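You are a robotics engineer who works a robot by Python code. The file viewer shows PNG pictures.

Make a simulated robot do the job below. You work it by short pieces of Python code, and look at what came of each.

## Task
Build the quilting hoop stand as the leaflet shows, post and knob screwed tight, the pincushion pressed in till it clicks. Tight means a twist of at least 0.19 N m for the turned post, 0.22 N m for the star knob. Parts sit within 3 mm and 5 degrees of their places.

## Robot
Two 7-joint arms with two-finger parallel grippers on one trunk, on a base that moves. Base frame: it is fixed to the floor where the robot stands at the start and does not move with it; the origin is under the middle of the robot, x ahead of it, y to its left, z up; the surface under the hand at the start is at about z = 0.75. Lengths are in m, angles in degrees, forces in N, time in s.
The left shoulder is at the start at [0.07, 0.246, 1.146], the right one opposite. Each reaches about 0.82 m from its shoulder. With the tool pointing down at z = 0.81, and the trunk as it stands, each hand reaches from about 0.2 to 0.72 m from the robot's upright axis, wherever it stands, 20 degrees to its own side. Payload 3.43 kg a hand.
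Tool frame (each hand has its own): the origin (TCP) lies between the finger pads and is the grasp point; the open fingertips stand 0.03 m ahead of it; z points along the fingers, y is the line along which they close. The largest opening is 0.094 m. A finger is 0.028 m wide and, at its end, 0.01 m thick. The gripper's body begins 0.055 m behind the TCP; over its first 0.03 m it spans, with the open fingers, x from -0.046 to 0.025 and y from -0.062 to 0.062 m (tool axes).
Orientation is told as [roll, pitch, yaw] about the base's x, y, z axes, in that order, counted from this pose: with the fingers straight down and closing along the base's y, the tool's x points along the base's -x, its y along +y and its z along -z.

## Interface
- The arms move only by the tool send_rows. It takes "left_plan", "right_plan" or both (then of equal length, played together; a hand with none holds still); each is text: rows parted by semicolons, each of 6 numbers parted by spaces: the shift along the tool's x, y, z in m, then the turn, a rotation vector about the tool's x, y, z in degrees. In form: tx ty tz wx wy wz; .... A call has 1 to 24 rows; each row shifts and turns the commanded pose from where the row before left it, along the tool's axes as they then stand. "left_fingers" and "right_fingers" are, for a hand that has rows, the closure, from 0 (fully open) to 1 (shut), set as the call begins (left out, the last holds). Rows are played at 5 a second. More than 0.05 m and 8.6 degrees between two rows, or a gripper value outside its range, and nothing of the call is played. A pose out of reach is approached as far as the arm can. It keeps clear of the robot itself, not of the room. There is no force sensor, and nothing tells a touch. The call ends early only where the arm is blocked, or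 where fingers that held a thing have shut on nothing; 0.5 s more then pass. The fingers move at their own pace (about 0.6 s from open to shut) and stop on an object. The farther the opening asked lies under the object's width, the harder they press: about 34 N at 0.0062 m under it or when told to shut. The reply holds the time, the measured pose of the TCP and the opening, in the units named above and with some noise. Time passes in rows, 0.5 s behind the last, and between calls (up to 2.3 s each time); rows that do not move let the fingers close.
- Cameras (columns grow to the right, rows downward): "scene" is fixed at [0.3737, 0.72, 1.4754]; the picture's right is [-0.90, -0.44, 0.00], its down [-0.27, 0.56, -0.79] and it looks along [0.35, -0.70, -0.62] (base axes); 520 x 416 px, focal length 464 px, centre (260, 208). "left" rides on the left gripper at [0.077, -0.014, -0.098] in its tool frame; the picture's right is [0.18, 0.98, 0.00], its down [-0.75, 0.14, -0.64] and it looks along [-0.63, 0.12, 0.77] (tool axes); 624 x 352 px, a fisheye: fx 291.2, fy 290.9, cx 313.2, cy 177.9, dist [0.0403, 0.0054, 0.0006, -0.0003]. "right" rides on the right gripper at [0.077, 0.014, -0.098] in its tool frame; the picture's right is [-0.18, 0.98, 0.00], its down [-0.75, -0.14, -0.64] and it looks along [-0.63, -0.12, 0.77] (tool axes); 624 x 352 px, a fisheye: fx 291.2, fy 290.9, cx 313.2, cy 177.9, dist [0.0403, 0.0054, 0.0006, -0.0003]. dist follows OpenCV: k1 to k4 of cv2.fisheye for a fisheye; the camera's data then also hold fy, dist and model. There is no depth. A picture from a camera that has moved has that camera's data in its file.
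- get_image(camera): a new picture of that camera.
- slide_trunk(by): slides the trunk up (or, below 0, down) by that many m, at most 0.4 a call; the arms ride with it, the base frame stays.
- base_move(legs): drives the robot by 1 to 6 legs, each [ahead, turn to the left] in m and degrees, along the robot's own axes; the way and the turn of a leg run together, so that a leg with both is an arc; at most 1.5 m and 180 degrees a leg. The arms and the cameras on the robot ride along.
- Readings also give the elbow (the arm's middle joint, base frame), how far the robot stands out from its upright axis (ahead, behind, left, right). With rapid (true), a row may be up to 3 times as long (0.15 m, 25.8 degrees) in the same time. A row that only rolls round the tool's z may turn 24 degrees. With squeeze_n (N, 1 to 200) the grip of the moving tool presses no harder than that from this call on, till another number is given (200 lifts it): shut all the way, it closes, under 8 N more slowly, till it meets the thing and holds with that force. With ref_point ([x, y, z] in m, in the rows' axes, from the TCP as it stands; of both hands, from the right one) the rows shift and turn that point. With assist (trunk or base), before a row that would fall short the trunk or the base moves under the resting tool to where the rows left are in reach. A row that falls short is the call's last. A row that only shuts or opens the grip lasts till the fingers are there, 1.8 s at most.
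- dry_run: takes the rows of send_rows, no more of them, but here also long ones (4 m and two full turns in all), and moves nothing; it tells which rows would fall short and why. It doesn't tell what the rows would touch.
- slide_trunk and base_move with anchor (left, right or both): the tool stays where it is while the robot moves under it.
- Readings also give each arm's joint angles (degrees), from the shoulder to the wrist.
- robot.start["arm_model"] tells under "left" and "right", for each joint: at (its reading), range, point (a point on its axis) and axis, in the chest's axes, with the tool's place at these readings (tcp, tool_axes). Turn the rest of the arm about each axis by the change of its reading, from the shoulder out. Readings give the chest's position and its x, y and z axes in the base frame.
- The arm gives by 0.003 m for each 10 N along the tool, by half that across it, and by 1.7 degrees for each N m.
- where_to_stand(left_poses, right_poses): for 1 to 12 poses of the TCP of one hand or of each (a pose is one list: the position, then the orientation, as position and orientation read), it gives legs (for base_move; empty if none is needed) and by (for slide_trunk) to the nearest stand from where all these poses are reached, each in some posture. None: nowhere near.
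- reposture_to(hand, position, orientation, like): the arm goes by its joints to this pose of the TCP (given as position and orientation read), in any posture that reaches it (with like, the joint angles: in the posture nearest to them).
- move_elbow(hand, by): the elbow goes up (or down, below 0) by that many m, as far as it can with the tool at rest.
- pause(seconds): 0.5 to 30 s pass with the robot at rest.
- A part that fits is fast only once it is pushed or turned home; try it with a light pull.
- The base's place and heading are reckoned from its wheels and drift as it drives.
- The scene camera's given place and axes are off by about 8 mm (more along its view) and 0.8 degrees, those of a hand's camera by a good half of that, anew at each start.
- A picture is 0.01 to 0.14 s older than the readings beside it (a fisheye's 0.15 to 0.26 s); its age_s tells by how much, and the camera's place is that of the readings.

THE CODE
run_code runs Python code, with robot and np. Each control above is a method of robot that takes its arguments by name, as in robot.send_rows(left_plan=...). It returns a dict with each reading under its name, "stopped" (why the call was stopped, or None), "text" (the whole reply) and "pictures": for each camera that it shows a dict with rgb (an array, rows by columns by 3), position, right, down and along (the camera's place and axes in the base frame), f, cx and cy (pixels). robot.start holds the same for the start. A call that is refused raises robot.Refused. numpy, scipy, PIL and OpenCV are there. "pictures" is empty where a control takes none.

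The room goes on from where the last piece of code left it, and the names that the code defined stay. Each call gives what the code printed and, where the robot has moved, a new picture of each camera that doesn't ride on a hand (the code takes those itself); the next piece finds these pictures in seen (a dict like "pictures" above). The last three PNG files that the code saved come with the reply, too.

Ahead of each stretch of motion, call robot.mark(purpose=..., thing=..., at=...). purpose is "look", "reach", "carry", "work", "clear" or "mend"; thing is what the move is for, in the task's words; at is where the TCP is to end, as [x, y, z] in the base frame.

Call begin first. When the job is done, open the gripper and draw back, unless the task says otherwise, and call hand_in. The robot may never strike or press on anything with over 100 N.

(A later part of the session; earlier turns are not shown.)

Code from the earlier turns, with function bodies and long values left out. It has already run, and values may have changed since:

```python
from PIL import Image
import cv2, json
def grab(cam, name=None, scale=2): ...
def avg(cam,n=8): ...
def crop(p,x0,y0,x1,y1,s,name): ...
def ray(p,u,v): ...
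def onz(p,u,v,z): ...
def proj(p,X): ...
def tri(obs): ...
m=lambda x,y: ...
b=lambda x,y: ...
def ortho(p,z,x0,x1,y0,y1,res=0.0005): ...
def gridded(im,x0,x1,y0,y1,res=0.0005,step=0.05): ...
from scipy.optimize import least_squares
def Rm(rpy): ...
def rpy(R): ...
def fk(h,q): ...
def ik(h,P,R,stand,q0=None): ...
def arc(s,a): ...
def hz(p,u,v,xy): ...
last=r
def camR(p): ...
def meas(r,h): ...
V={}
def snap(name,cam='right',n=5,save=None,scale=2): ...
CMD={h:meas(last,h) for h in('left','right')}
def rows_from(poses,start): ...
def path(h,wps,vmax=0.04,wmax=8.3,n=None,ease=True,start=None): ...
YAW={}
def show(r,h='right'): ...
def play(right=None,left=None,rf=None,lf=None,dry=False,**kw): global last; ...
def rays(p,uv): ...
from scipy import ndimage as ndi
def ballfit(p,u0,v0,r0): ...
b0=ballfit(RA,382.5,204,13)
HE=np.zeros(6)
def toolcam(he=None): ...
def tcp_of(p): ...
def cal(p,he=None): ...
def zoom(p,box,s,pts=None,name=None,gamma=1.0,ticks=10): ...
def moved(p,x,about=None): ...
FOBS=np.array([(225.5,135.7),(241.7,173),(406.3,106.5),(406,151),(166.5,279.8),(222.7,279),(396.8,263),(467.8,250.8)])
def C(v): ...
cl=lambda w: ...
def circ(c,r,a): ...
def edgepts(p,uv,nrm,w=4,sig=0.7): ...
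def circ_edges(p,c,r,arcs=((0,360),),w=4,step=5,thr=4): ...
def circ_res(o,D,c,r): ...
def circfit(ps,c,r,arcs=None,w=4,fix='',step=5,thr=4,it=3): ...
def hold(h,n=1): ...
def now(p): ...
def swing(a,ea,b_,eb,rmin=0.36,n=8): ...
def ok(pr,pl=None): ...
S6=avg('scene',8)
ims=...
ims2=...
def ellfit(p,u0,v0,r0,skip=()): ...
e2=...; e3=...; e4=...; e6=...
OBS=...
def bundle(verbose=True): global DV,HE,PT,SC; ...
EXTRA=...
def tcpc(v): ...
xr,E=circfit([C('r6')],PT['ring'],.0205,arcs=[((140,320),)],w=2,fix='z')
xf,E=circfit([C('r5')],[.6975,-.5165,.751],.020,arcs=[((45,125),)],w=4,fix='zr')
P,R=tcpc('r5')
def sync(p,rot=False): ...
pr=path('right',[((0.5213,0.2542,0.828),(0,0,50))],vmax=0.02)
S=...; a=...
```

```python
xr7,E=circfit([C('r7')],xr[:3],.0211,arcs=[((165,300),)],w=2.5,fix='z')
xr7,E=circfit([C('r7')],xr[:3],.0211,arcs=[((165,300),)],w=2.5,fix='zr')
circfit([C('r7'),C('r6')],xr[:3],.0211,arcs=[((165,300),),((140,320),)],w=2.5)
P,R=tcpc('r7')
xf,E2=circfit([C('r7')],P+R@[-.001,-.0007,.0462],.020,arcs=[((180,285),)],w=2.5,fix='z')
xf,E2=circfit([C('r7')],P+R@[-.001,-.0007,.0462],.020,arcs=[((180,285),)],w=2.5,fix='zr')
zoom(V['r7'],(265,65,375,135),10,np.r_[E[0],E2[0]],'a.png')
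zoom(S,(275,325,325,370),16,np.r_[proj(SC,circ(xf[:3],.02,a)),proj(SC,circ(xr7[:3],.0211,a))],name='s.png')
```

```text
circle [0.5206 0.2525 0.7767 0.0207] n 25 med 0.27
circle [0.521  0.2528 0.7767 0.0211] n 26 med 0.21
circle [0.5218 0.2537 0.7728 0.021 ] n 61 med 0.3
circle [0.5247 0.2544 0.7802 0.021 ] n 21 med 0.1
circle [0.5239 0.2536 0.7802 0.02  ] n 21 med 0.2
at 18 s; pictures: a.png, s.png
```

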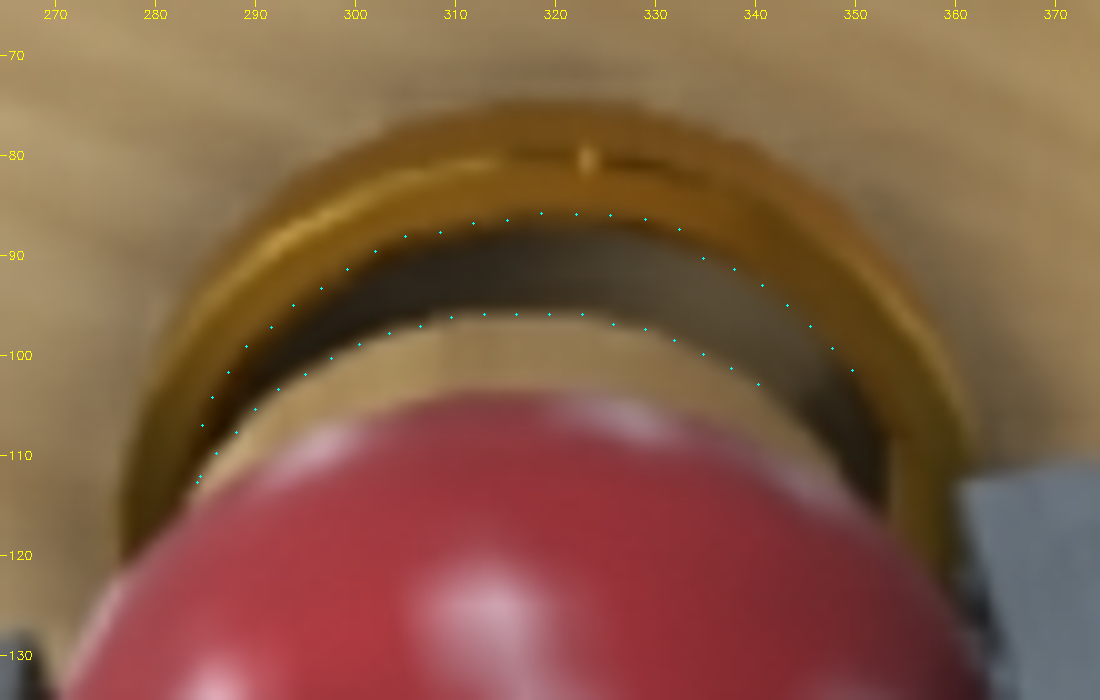

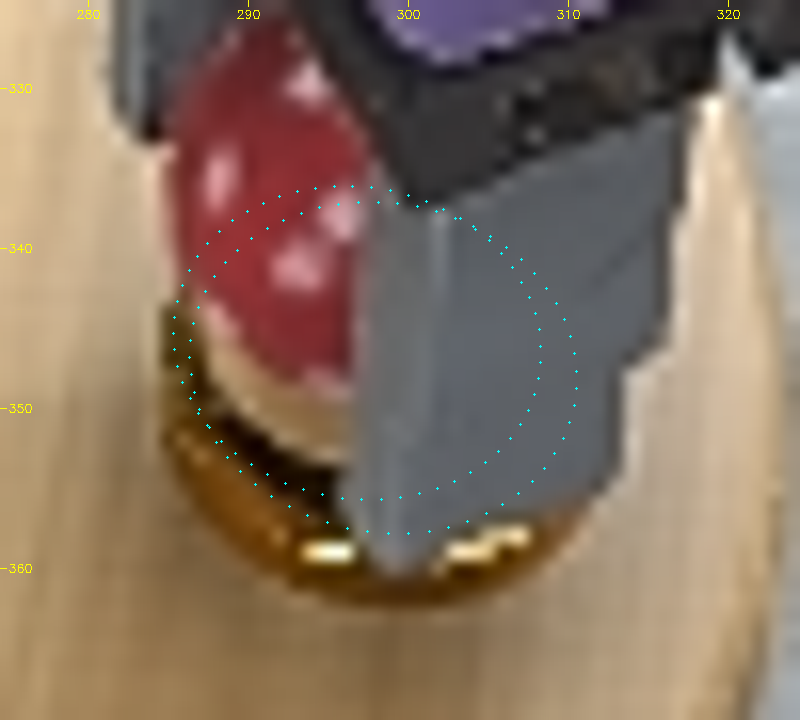

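```python
def ptsfit(views,x0,fix=''):
    x=np.array(x0,float);free=[i for i,k in enumerate('xyzr') if k not in fix];Ds=[(np.array(p['position']),rays(p,e)) for p,e in views]
    def f(y):
        z=x.copy();z[free]=y;return np.concatenate([circ_res(o,D,z[:3],z[3]) for o,D in Ds])
    s=least_squares(f,x[free],x_scale=.001,loss='soft_l1',f_scale=.5);x[free]=s.x;print('fit',x,np.abs(s.fun).mean().round(2));return x
sp=[(287.6,346.5),(289.3,349.6),(292,352.2),(295.5,353.6)]*4
ptsfit([(C('r7'),E2[0]),(SC,sp)],xf);ptsfit([(C('r7'),E2[0]),(SC,sp)],xf,'r')
rp=[(286.5,347),(288.2,352),(293,356.2),(299,357.6),(305,356.6),(310,352.5),(311.4,348),(308,341.3),(297,338),(289,341.3)]*2
ptsfit([(C('r7'),E[0]),(SC,rp)],xr7)
```

```text
fit [0.5222 0.2523 0.7856 0.0202] 0.11
fit [0.5222 0.2523 0.7852 0.02  ] 0.12
fit [0.5206 0.2525 0.7761 0.0206] 0.29
at 18 s; pictures: none, as the robot has not moved
```

```python
def rel(d,dyaw=0,h='right',**k):
    e=rpy(CMD[h][1]);e[2]=YAW[h]+dyaw;return path(h,[(CMD[h][0]+np.array(d),e)],**k)
P0=CMD['right'][0]
robot.mark(purpose='work',thing='pincushion',at=[0.5205,0.2536,0.812])
play(path('right',[(P0+[-.002,0,-.002],(0,0,50)),(P0+[-.002,0,-.014],(0,0,50))],vmax=0.004))
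p=snap('r8');now(p)
zoom(p,(235,60,395,220),6,proj(C('r8'),circ(xr7[:3],.0255,a)),'a.png')
S=avg('scene');zoom(S,(255,300,345,380),11,name='s.png')
```

```text
t 19.1 right pos [0.523  0.2544 0.8134] ori [-0.2, -0.1, 50.2] open 0.0463 q [131.8, -18.3, 20.8, 109.2, -5.8, -23.8, 31.7] | cmd [0.5193 0.2542 0.814 ] [ 0.  0. 50.] err mm [ 3.7  0.2 -0.6] stopped None
tcp by cam [0.5211 0.2547 0.8134] [-0.25  0.18 49.98] dev mm [ 1.8  0.5 -0.6] dev deg [-0.3  -0.08 -0.02]
at 19 s; pictures: scene, a.png, s.png
```

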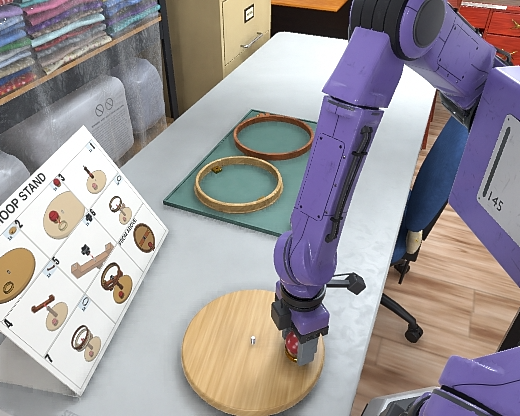

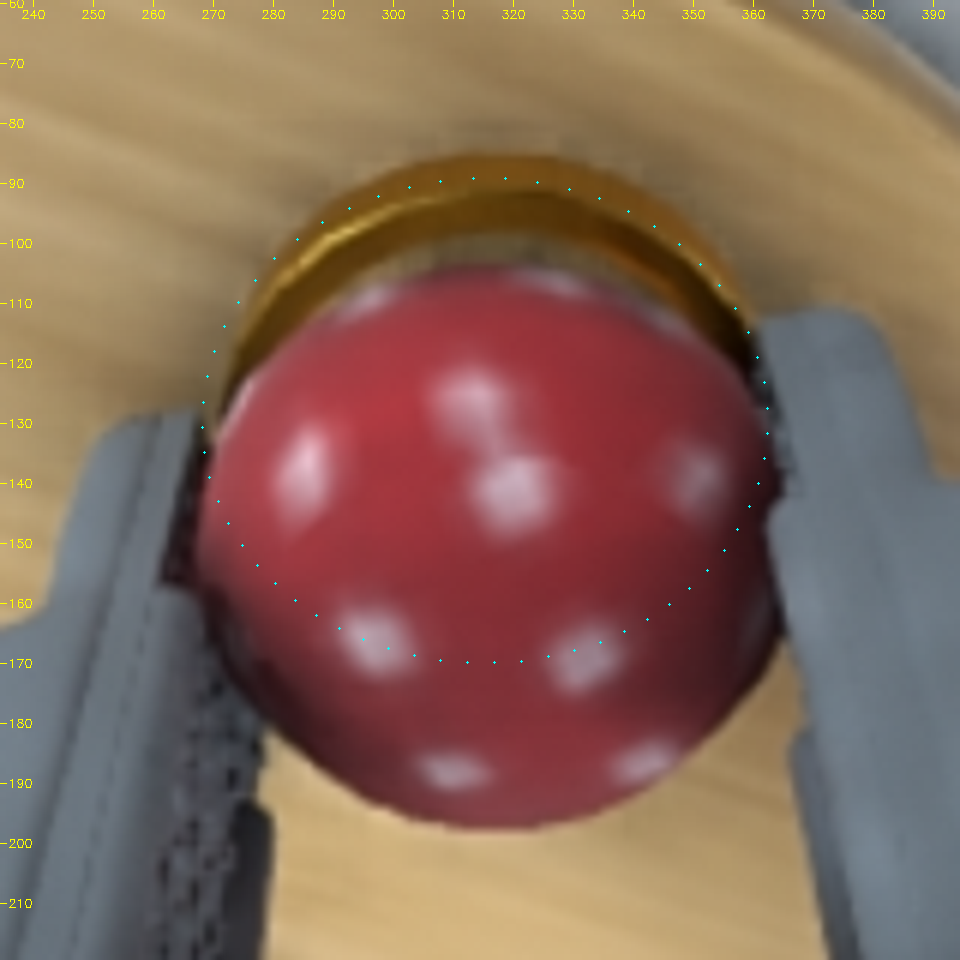

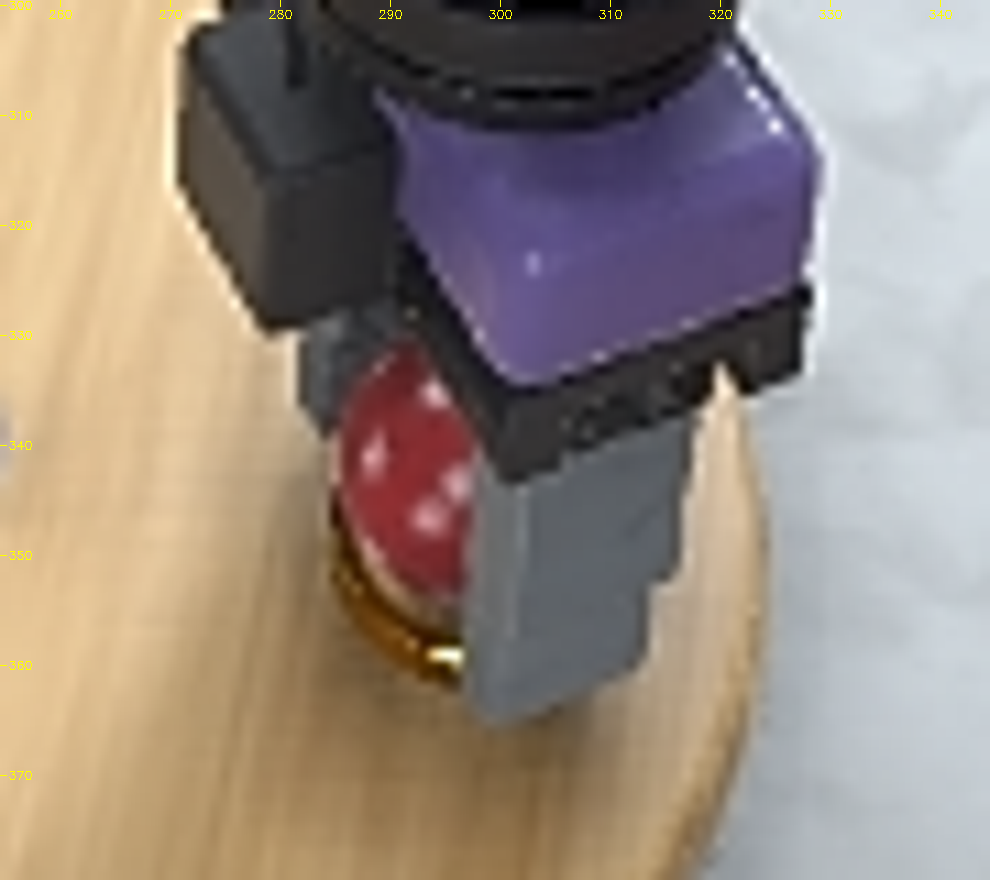

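```python
def hp(p,s1=0.8,s2=5):
    g=np.log(p['rgb'].astype(float).mean(-1)+8);return ndi.gaussian_filter(g,s1)-ndi.gaussian_filter(g,s2)
def gmask(extra=()):
    mk=np.ones((352,624),np.uint8)
    cv2.fillPoly(mk,[np.array([(120,352),(150,250),(490,212),(545,352)])],0)
    for e in extra: cv2.fillPoly(mk,[np.array(e)],0)
    mk[:4]=0;mk[:,:30]=0;mk[:,-30:]=0
    return mk
def register(pa,pb,X,ma,mb,dof=(0,1,2),about=None,x0=None,sc=(2.0,0.8)):
    """correction of pb's pose so that surface points X look as in pa"""
    ua=proj(pa,X);ub=proj(pb if x0 is None else moved(pb,x0,about),X);smp=lambda im,u,o=1:ndi.map_coordinates(im,[u[:,1],u[:,0]],order=o,mode='constant')
    k=(smp(ma,ua,0)>0)&(smp(mb,ub,0)>0);X=X[k];x=np.zeros(6) if x0 is None else np.array(x0,float);dof=list(dof)
    for s1 in sc:
        A=smp(hp(pa,s1),ua[k]);Bi=hp(pb,s1)
        def f(y):
            z=x.copy();z[dof]=y;return smp(Bi,proj(moved(pb,z,about),X))-A
        def J(y): return np.array([(f(y+e)-f(y-e))/2e-4 for e in np.eye(len(y))*1e-4]).T
        s=least_squares(f,x[dof],J,x_scale=.001,loss='soft_l1',f_scale=0.01);x[dof]=s.x
    return x,round(float(np.corrcoef(A,s.fun+A)[0,1]),2),int(k.sum())
BC=np.array([0.6017,0.2731,0.7665]);RC=np.array([0.5206,0.2525,0.7765])
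g=np.mgrid[-.125:.125:.001,-.125:.125:.001].reshape(2,-1).T
XB=BC+np.c_[g,0*g[:,0]];XB=XB[(np.linalg.norm(g,axis=1)<.120)&(np.linalg.norm(XB[:,:2]-RC[:2],axis=1)>.04)&(np.linalg.norm(g,axis=1)>.015)]
mk=gmask([[(185,260),(240,115),(280,85),(350,80),(400,105),(455,225)]])
def track(v,ref='r7'):
    x,c,n=register(cal(V[ref]),cal(V[v]),XB,mk,mk,dof=range(6),about=tcp_of(V[v])[0]);print(v,'tcp rel. base',tcp_of(V[v])[0]+x[:3],np.degrees(x[3:]).round(2),'cmd',V[v]['cmd'][0],c,n)
track('r6');track('r7');track('r8')
robot.mark(purpose='work',thing='pincushion',at=[0.5205,0.2536,0.809])
play(rel([0,0,-.009],vmax=0.003))
p=snap('r9');now(p);track('r9')
zoom(p,(235,60,395,220),6,name='a.png')
S=avg('scene');zoom(S,(255,300,345,380),11,name='s.png')
```

```text
r6 tcp rel. base [0.5128 0.257  0.8911] [ 0.   -0.1  -0.13] cmd [0.517 0.256 0.89 ] 0.97 12212
r7 tcp rel. base [0.5227 0.2536 0.8264] [0. 0. 0.] cmd [0.5213 0.2542 0.828 ] 1.0 12301
r8 tcp rel. base [0.5207 0.2544 0.8137] [ 0.4  -0.05  0.12] cmd [0.5193 0.2542 0.814 ] 0.98 11758
t 20.3 right pos [0.5231 0.2541 0.8131] ori [0.0, -0.2, 50.1] open 0.0463 q [130.9, -16.9, 21.2, 108.9, -9.7, -24.0, 34.7] | cmd [0.5193 0.2542 0.805 ] [ 0.  0. 50.] err mm [ 3.8 -0.1  8.1] stopped None
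tcp by cam [0.5212 0.2537 0.813 ] [-0.04 -0.21 50.06] dev mm [ 1.9 -0.5  8. ] dev deg [ 0.14 -0.16  0.06]
r9 tcp rel. base [0.5209 0.2544 0.812 ] [0.15 0.03 0.07] cmd [0.5193 0.2542 0.805 ] 0.97 11745
at 20 s; pictures: scene, a.png, s.png
```

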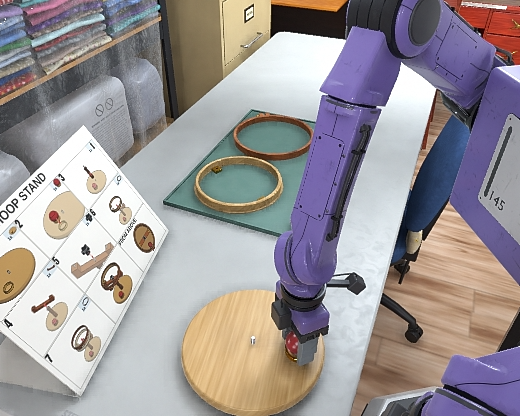

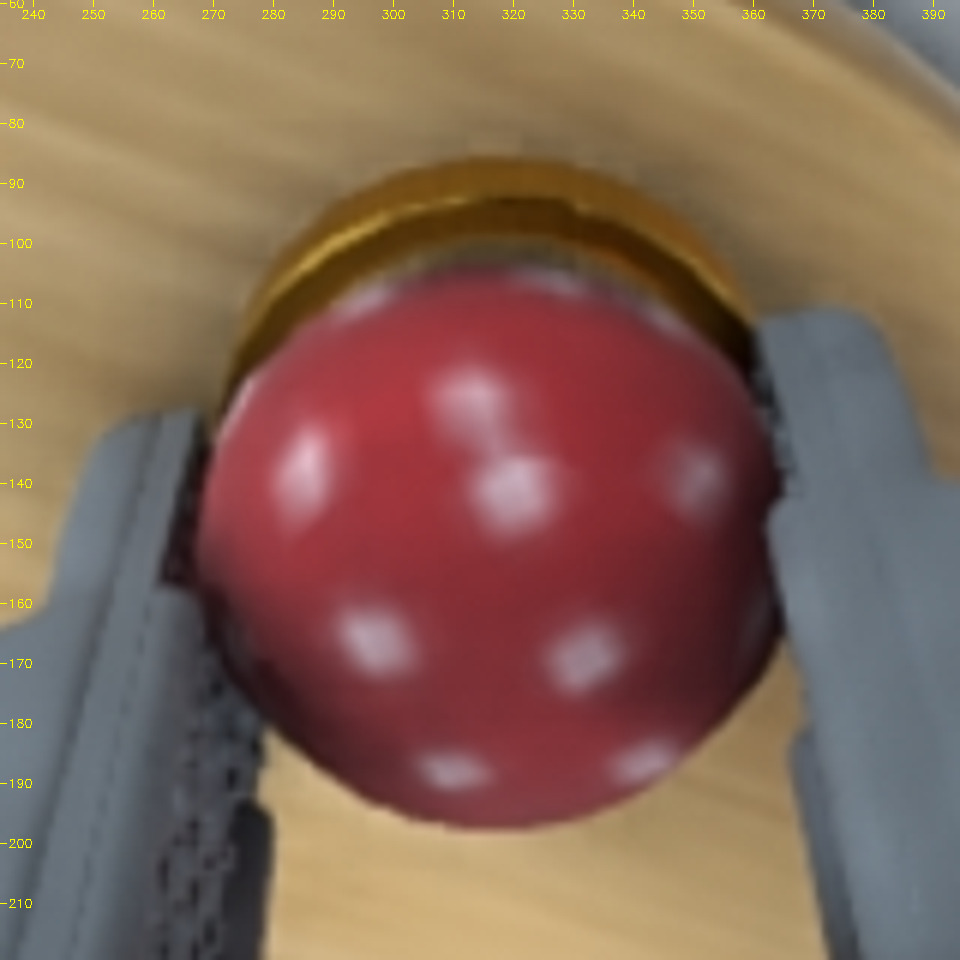

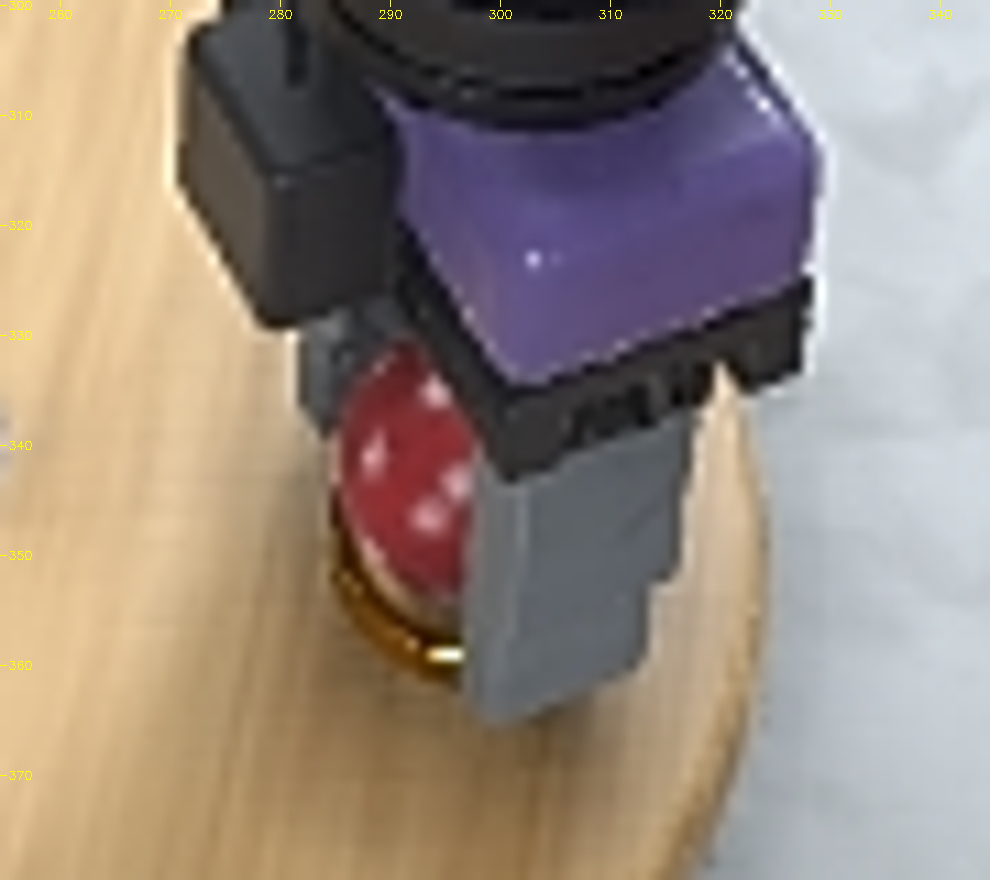

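```python
robot.mark(purpose='work',thing='pincushion',at=[0.5205,0.2536,0.808])
play(rel([0,0,-.006],vmax=0.003))
p=snap('r10');now(p);track('r10')
zoom(p,(235,60,395,220),6,name='a.png')
S=avg('scene');zoom(S,(255,300,345,380),11,name='s.png')
```

```text
t 21.3 right pos [0.523  0.2541 0.8131] ori [0.0, -0.3, 50.1] open 0.0463 q [130.7, -16.9, 21.1, 108.6, -9.7, -24.0, 34.7] | cmd [0.5193 0.2542 0.799 ] [ 0.  0. 50.] err mm [ 3.7 -0.1 14.1] stopped None
tcp by cam [0.5212 0.2536 0.8131] [-0.05 -0.33 50.06] dev mm [ 1.9 -0.6 14.1] dev deg [ 0.22 -0.25  0.06]
r10 tcp rel. base [0.5209 0.2543 0.8119] [0.19 0.04 0.12] cmd [0.5193 0.2542 0.799 ] 0.97 11763
at 21 s; pictures: scene, a.png, s.png
```

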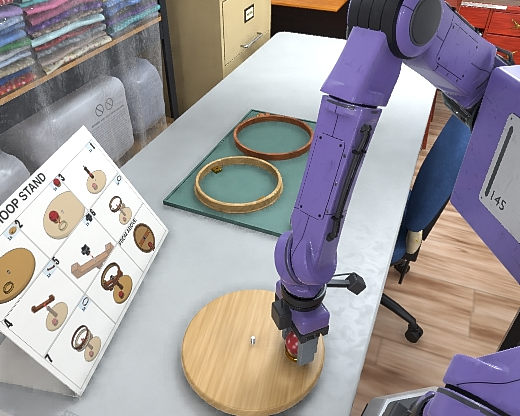

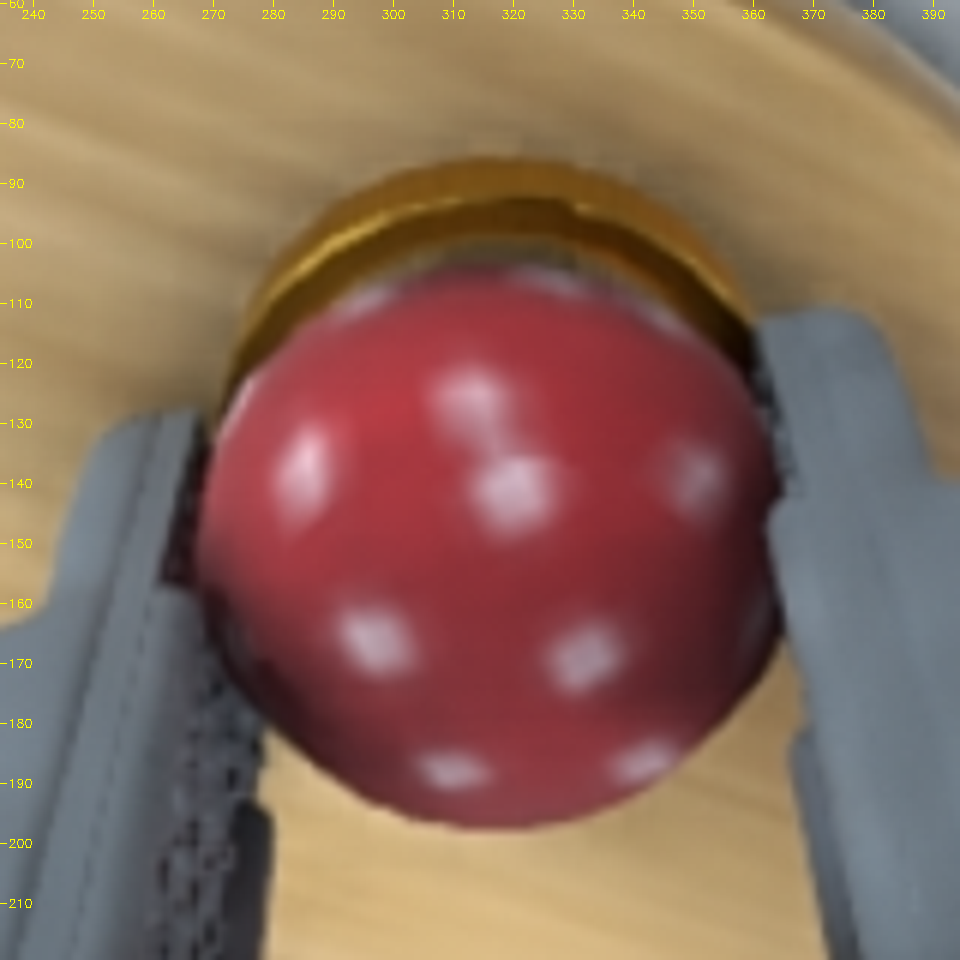

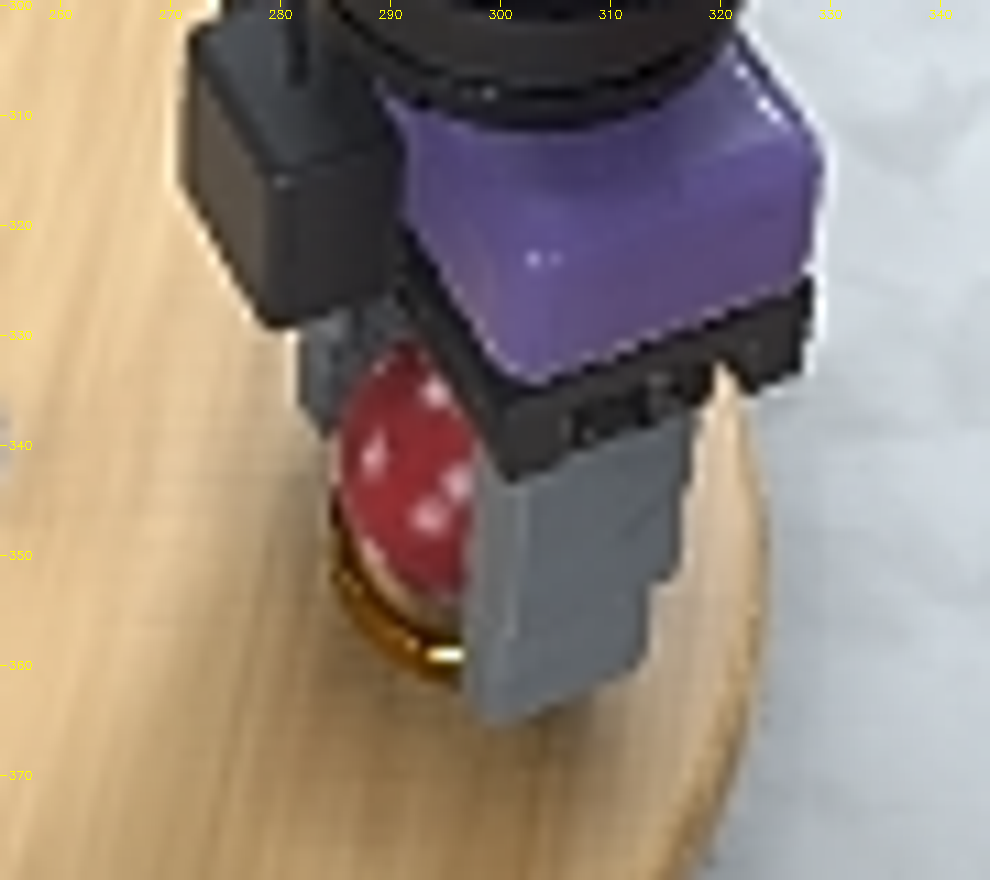

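```python
print('yoke foot corner',tri([(SC,*m(1124,829)),(C('r0'),330+1158/5-.5,120+128/5-.5)]))
for v,top,bot in (('r4',(286.0,217.2),(287.2,213.6)),('r3',(288.2,164.0),(289.0,161.8))):
    T=onz(C(v),*top,.758);print(v,T,hz(C(v),*bot,T[:2]))
circfit([SC,C('r0'),C('r4')],[.6847,-.4605,.753,],.015,arcs=[((40,170),),((170,280),),((0,120),)],w=3,fix='xy')
ms=np.ones((416,520),np.uint8)
XB2=XB[np.linalg.norm(XB[:,:2]-BC[:2],axis=1)<.115]
def ncc(pa,pb,X,ma,mb,s1=1.0,s1b=1.0):
    ua,ub=proj(pa,X),proj(pb,X);smp=lambda im,u,o=1:ndi.map_coordinates(im,[u[:,1],u[:,0]],order=o,mode='constant');k=(smp(ma,ua,0)>0)&(smp(mb,ub,0)>0)
    return np.corrcoef(smp(hp(pa,s1,5*s1),ua[k]),smp(hp(pb,s1b,5*s1b),ub[k]))[0,1]
print([(round(.7665+dz,4),ncc(C('r6'),SC,XB2+[0,0,dz],mk,ms,1.5,.7).round(2),ncc(C('r6'),C('r10'),XB2+[0,0,dz],mk,mk,1,1.4).round(2)) for dz in np.arange(-.006,.0081,.002)])
Image.fromarray(np.hstack([zoom(V['r0'],(360,175,430,225),12),zoom(V['r6'],(60,280,110,330),12)])).save('a.png')
zoom(V['s'],(40,200,75,240),24,name='b.png')
zoom(V['l1'],(0,140,100,290),8,name='c.png')
```

```text
yoke foot corner (array([ 0.6355, -0.1339,  0.7555]), [0.0001, 0.0001])
r4 [ 0.6533 -0.5739  0.758 ] [ 0.6538 -0.5742  0.7545]
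r3 [ 0.6536 -0.5728  0.758 ] [ 0.654  -0.573   0.7548]
circle [ 0.6847 -0.4605  0.7549  0.0157] n 72 med 0.1
[(np.float64(0.7605), np.float64(-0.03), np.float64(0.08)), (np.float64(0.7625), np.float64(0.12), np.float64(0.23)), (np.float64(0.7645), np.float64(0.37), np.float64(0.4)), (np.float64(0.7665), np.float64(0.65), np.float64(0.57)), (np.float64(0.7685), np.float64(0.86), np.float64(0.71)), (np.float64(0.7705), np.float64(0.88), np.float64(0.81)), (np.float64(0.7725), np.float64(0.7), np.float64(0.84)), (np.float64(0.7745), np.float64(0.42), np.float64(0.77))]
at 21 s; pictures: a.png, b.png, c.png
```

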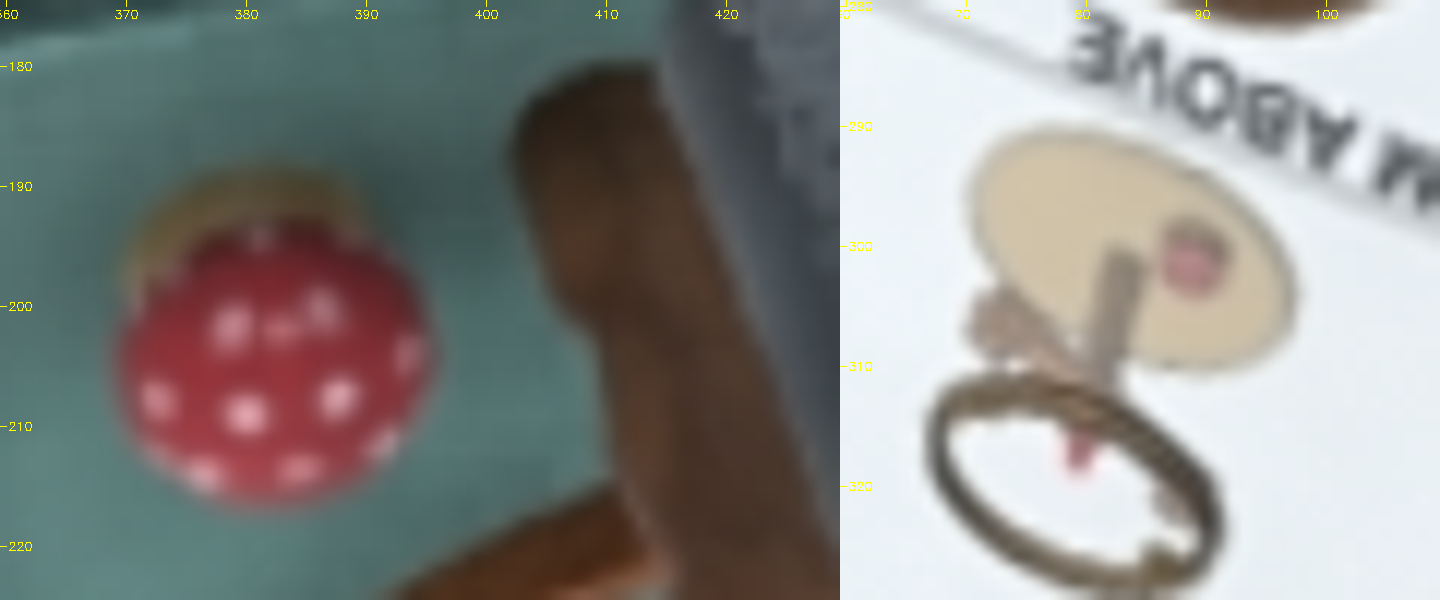

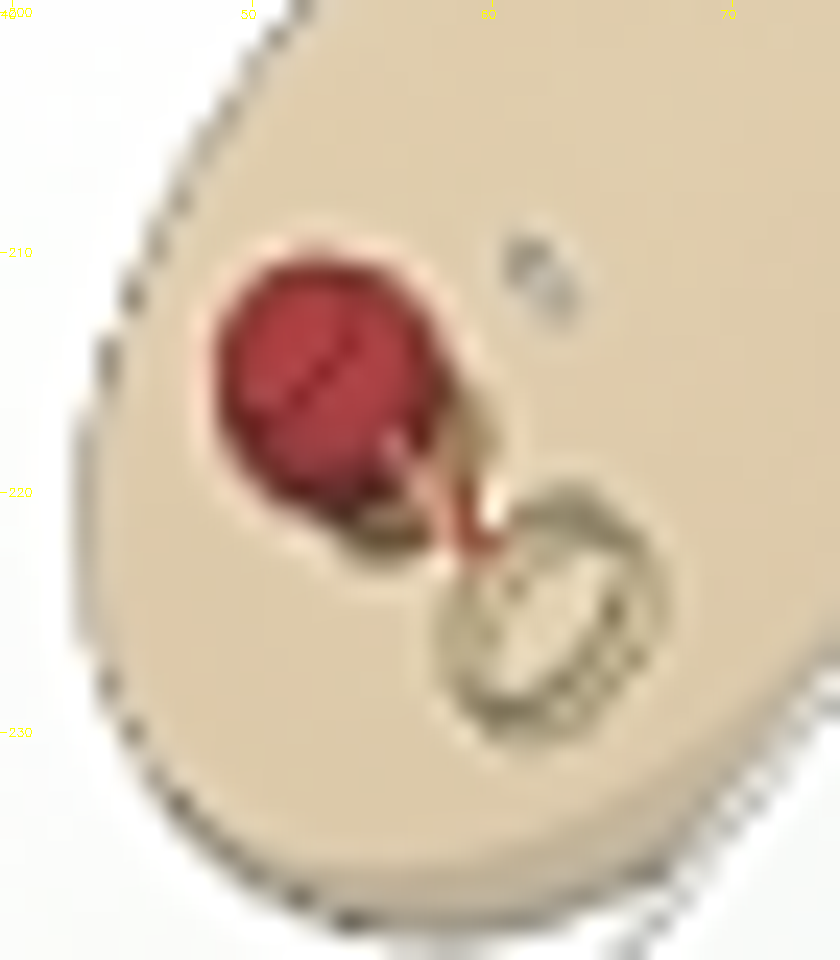

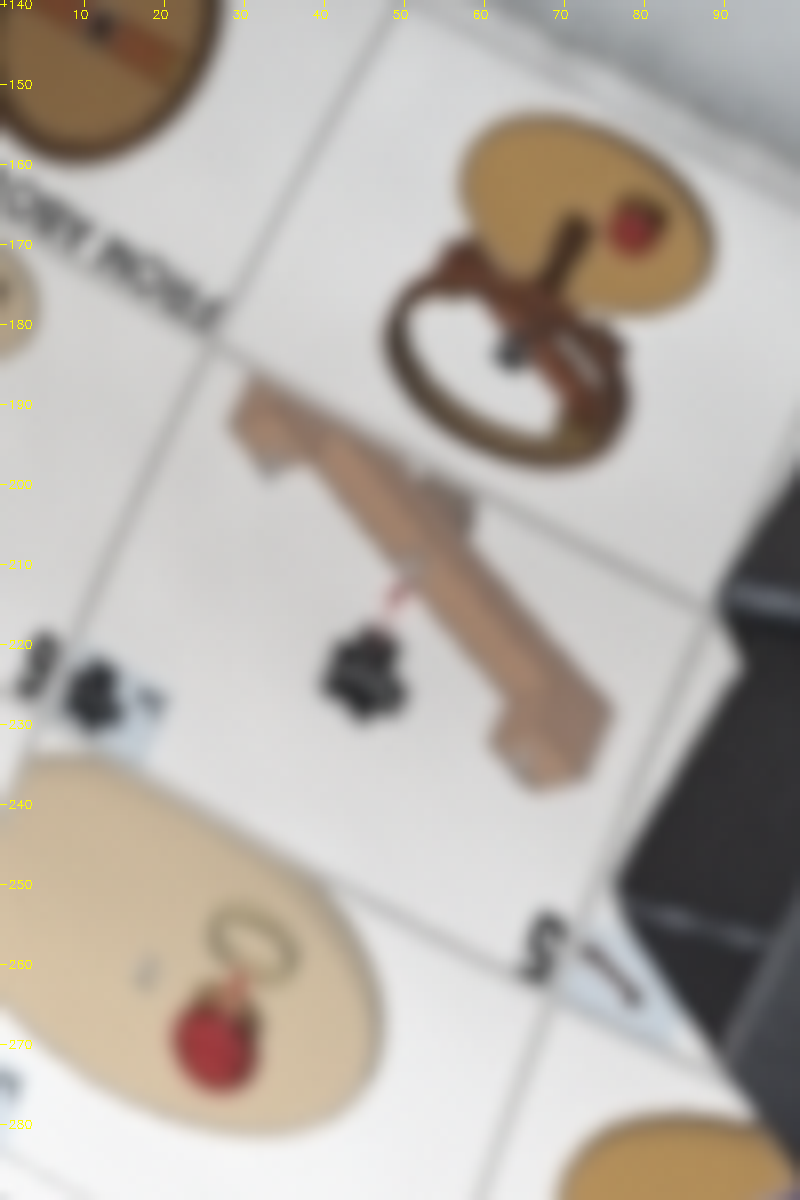

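```python
BC[2]=0.770;XB[:,2]=0.770
robot.mark(purpose='work',thing='pincushion',at=[0.521,0.2536,0.818])
play(rel([0,0,.014],vmax=0.007,ease=False))
play(rel([0,0,.005],vmax=0.0025,ease=False),squeeze_n=1.5)
p=snap('r11');now(p);track('r10');track('r11')
Image.fromarray(np.hstack([zoom(V['r10'],(255,70,375,210),6),zoom(p,(255,70,375,210),6)])).save('a.png')
```

```text
t 22.1 right pos [0.5231 0.2541 0.8131] ori [0.0, -0.1, 50.1] open 0.0463 q [130.9, -15.9, 21.8, 109.3, -12.3, -24.3, 37.0] | cmd [0.5193 0.2542 0.813 ] [ 0.  0. 50.] err mm [ 3.8 -0.1  0.1] stopped None
t 23.5 right pos [0.5209 0.2545 0.8175] ori [0.1, 0.0, 50.0] open 0.0475 q [131.6, -15.7, 22.1, 109.7, -12.1, -24.6, 37.1] | cmd [0.5193 0.2542 0.818 ] [ 0.  0. 50.] err mm [ 1.6  0.3 -0.5] stopped None
tcp by cam [0.5215 0.2538 0.8157] [ 0.2  -0.05 49.96] dev mm [ 2.2 -0.4 -2.3] dev deg [ 0.16  0.12 -0.04]
r10 tcp rel. base [0.521  0.2543 0.8121] [ 0.03  0.02 -0.01] cmd [0.5193 0.2542 0.799 ] 0.97 11603
r11 tcp rel. base [0.5213 0.2545 0.8163] [-0.08 -0.15 -0.02] cmd [0.5193 0.2542 0.818 ] 0.98 11669
at 24 s; pictures: scene, a.png
```

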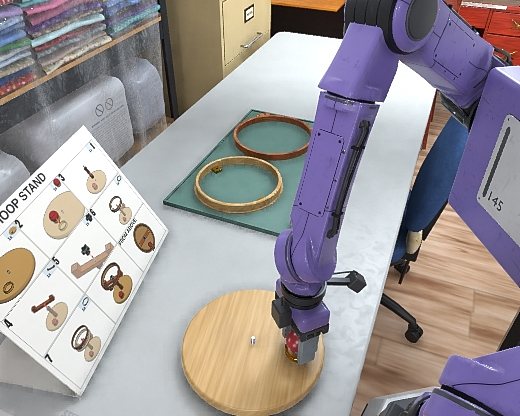

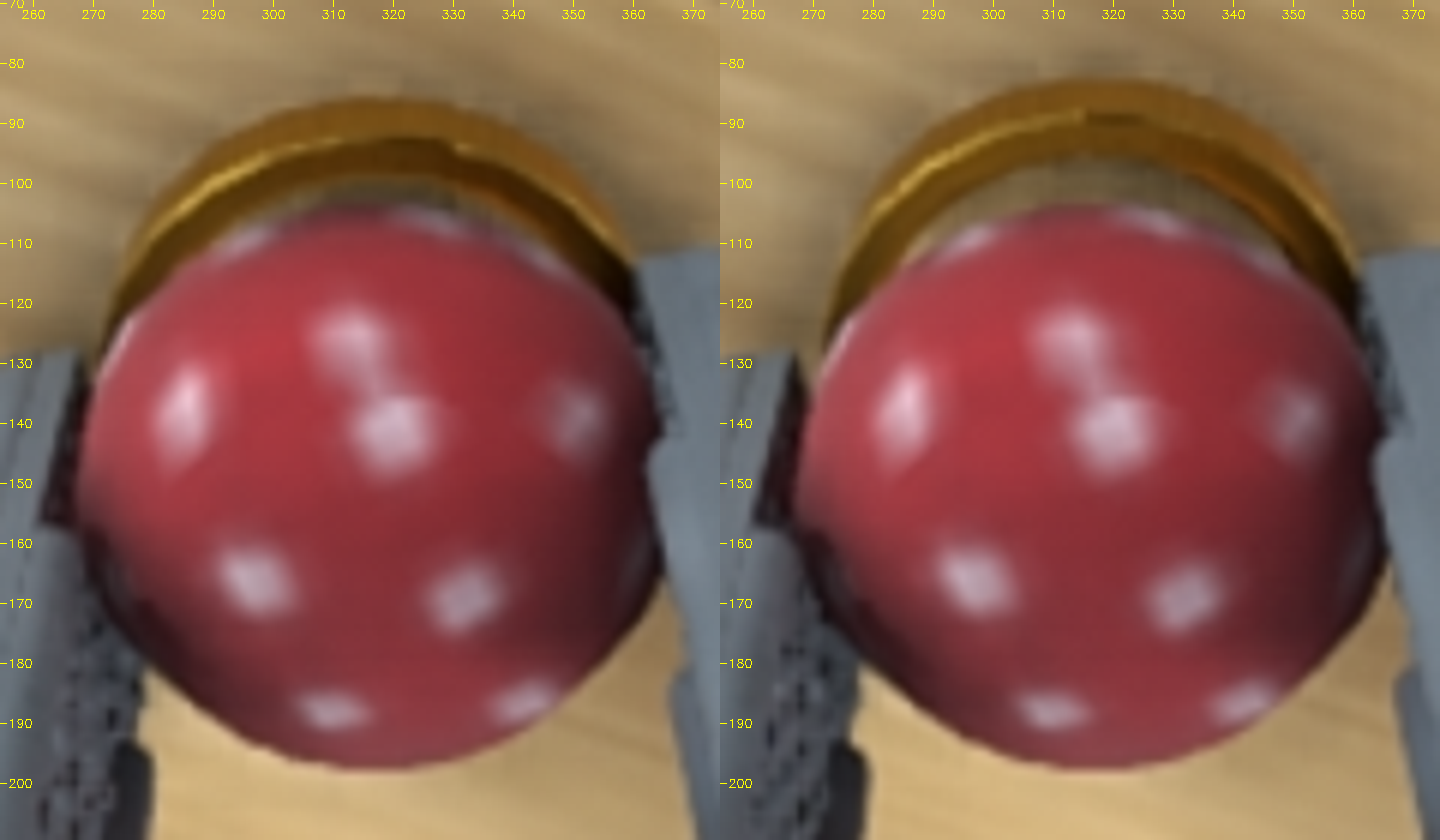

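```python
REG={}
for v in('r7','r8','r9','r10','r11'):
    ab=tcp_of(V[v])[0];x,c,n=register(C('r6'),cal(V[v]),XB,mk,mk,dof=(0,1,2,5),about=ab);REG[v]=moved(cal(V[v]),x,ab);print(v,ab+x[:3],V[v]['cmd'][0],np.degrees(x[5]).round(2),c)
print('outer bottom');xo,E=circfit([C('r6'),REG['r7'],REG['r10'],SC],[.5206,.2525,.770],.025,arcs=[((180,280),)]*3+[((60,160),)],w=2.5)
xo,E=circfit([C('r6'),REG['r7'],REG['r10'],SC],[.5206,.2525,.770],.025,arcs=[((180,280),)]*3+[((60,160),)],w=2.5,fix='z')
for v,vb,vt,vi in(('r7',74.3,80.3,86.0),('r10',85.7,92.3,98.7),('r11',82.6,89.0,95.2)):
    B_=onz(REG[v],318,vb,.770);T=hz(REG[v],318.3,vt,B_[:2]);print(v,B_,T,onz(REG[v],318.5,vi,T[2]))
zoom(V['s'],(278,328,320,368),22,np.r_[proj(SC,circ([*xo[:2],.770],xo[3],a)),proj(SC,circ([*xo[:2],.779],xo[3],a))],'a.png')
```

```text
r7 [0.5229 0.2531 0.8265] [0.5213 0.2542 0.828 ] 0.13 0.97
r8 [0.521  0.2545 0.8142] [0.5193 0.2542 0.814 ] -0.11 0.95
r9 [0.5213 0.254  0.8122] [0.5193 0.2542 0.805 ] 0.08 0.95
r10 [0.5213 0.2539 0.8121] [0.5193 0.2542 0.799 ] 0.11 0.95
r11 [0.5214 0.2538 0.8169] [0.5193 0.2542 0.818 ] 0.15 0.96
outer bottom
circle [0.5187 0.2513 0.7733 0.0241] n 77 med 0.27
circle [0.5186 0.2512 0.77   0.0229] n 79 med 0.29
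r7 [0.5018 0.2355 0.77  ] [0.5017 0.2355 0.7793] [0.5041 0.2377 0.7793]
r10 [0.501  0.2371 0.77  ] [0.501  0.2371 0.7785] [0.5036 0.2394 0.7785]
r11 [0.501  0.2372 0.77  ] [0.501  0.2372 0.7788] [0.5036 0.2395 0.7788]
at 24 s; pictures: a.png
```

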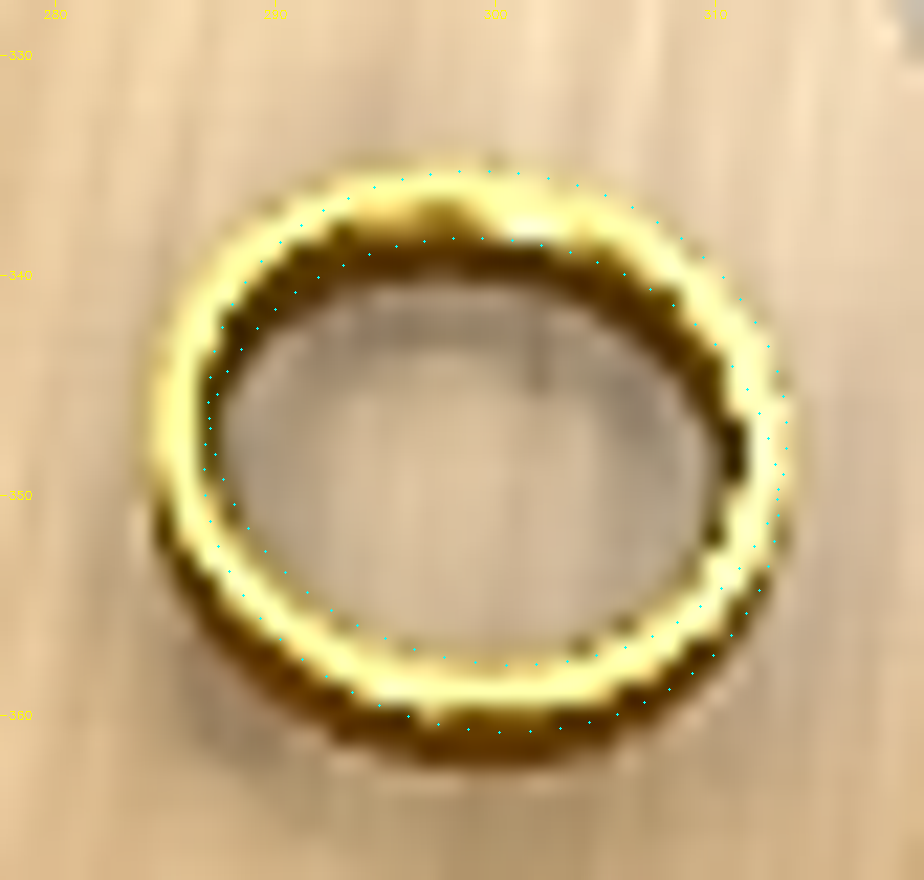

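```python
robot.mark(purpose='mend',thing='pincushion',at=[0.521,0.2536,0.818])
play(rel([0,0,.001],vmax=0.0025,ease=False),rf=cl(0.054))
p=snap('r12');now(p);track('r12')
Image.fromarray(np.hstack([zoom(V['r11'],(255,70,375,210),6),zoom(p,(255,70,375,210),6)])).save('a.png')
def dot(p,u,v,r=7):
    im=p['rgb'][...,1].astype(float)
    for _ in range(4):
        yy,xx=np.mgrid[int(v)-r-1:int(v)+r+2,int(u)-r-1:int(u)+r+2];w=im[yy,xx]*(np.hypot(xx-u,yy-v)<=r);w=np.clip(w-0.65*w.max(),0,None);u,v=(w*xx).sum()/w.sum(),(w*yy).sum()/w.sum()
    return np.array([u,v])
for v in('r5','r6','r7','r8','r9','r10','r11','r12'): print(v,[dot(V[v],*q).round(2) for q in((320,141),(297,166),(332,169))])
S12=avg('scene');Image.fromarray(np.hstack([zoom(S,(275,320,325,375),14),zoom(S12,(275,320,325,375),14)])).save('s.png')
```

```text
t 24.2 right pos [0.5221 0.2537 0.8185] ori [0.1, -0.1, 50.1] open 0.0545 q [131.8, -15.7, 22.2, 109.8, -12.1, -24.7, 37.1] | cmd [0.5193 0.2542 0.819 ] [ 0.  0. 50.] err mm [ 2.8 -0.5 -0.5] stopped None
tcp by cam [0.5216 0.2537 0.8183] [ 0.03 -0.11 49.98] dev mm [ 2.3 -0.5 -0.7] dev deg [ 0.1  -0.05 -0.02]
r12 tcp rel. base [0.5199 0.2549 0.818 ] [0.51 0.03 0.46] cmd [0.5193 0.2542 0.819 ] 0.87 11825
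r5 [array([320.52, 140.71]), array([297.52, 166.92]), array([332.35, 169.73])]
r6 [array([320.07, 140.46]), array([296.82, 166.35]), array([331.83, 169.54])]
r7 [array([320.13, 140.53]), array([296.79, 166.34]), array([331.87, 169.5 ])]
r8 [array([320.08, 140.53]), array([296.76, 166.36]), array([331.87, 169.47])]
r9 [array([320.07, 140.5 ]), array([296.76, 166.29]), array([331.82, 169.43])]
r10 [array([320.05, 140.49]), array([296.75, 166.27]), array([331.82, 169.42])]
r11 [array([320.11, 140.46]), array([296.74, 166.24]), array([331.88, 169.46])]
r12 [array([319.96, 134.36]), array([297.35, 160.08]), array([331.58, 163.33])]
at 24 s; pictures: scene, a.png, s.png
```

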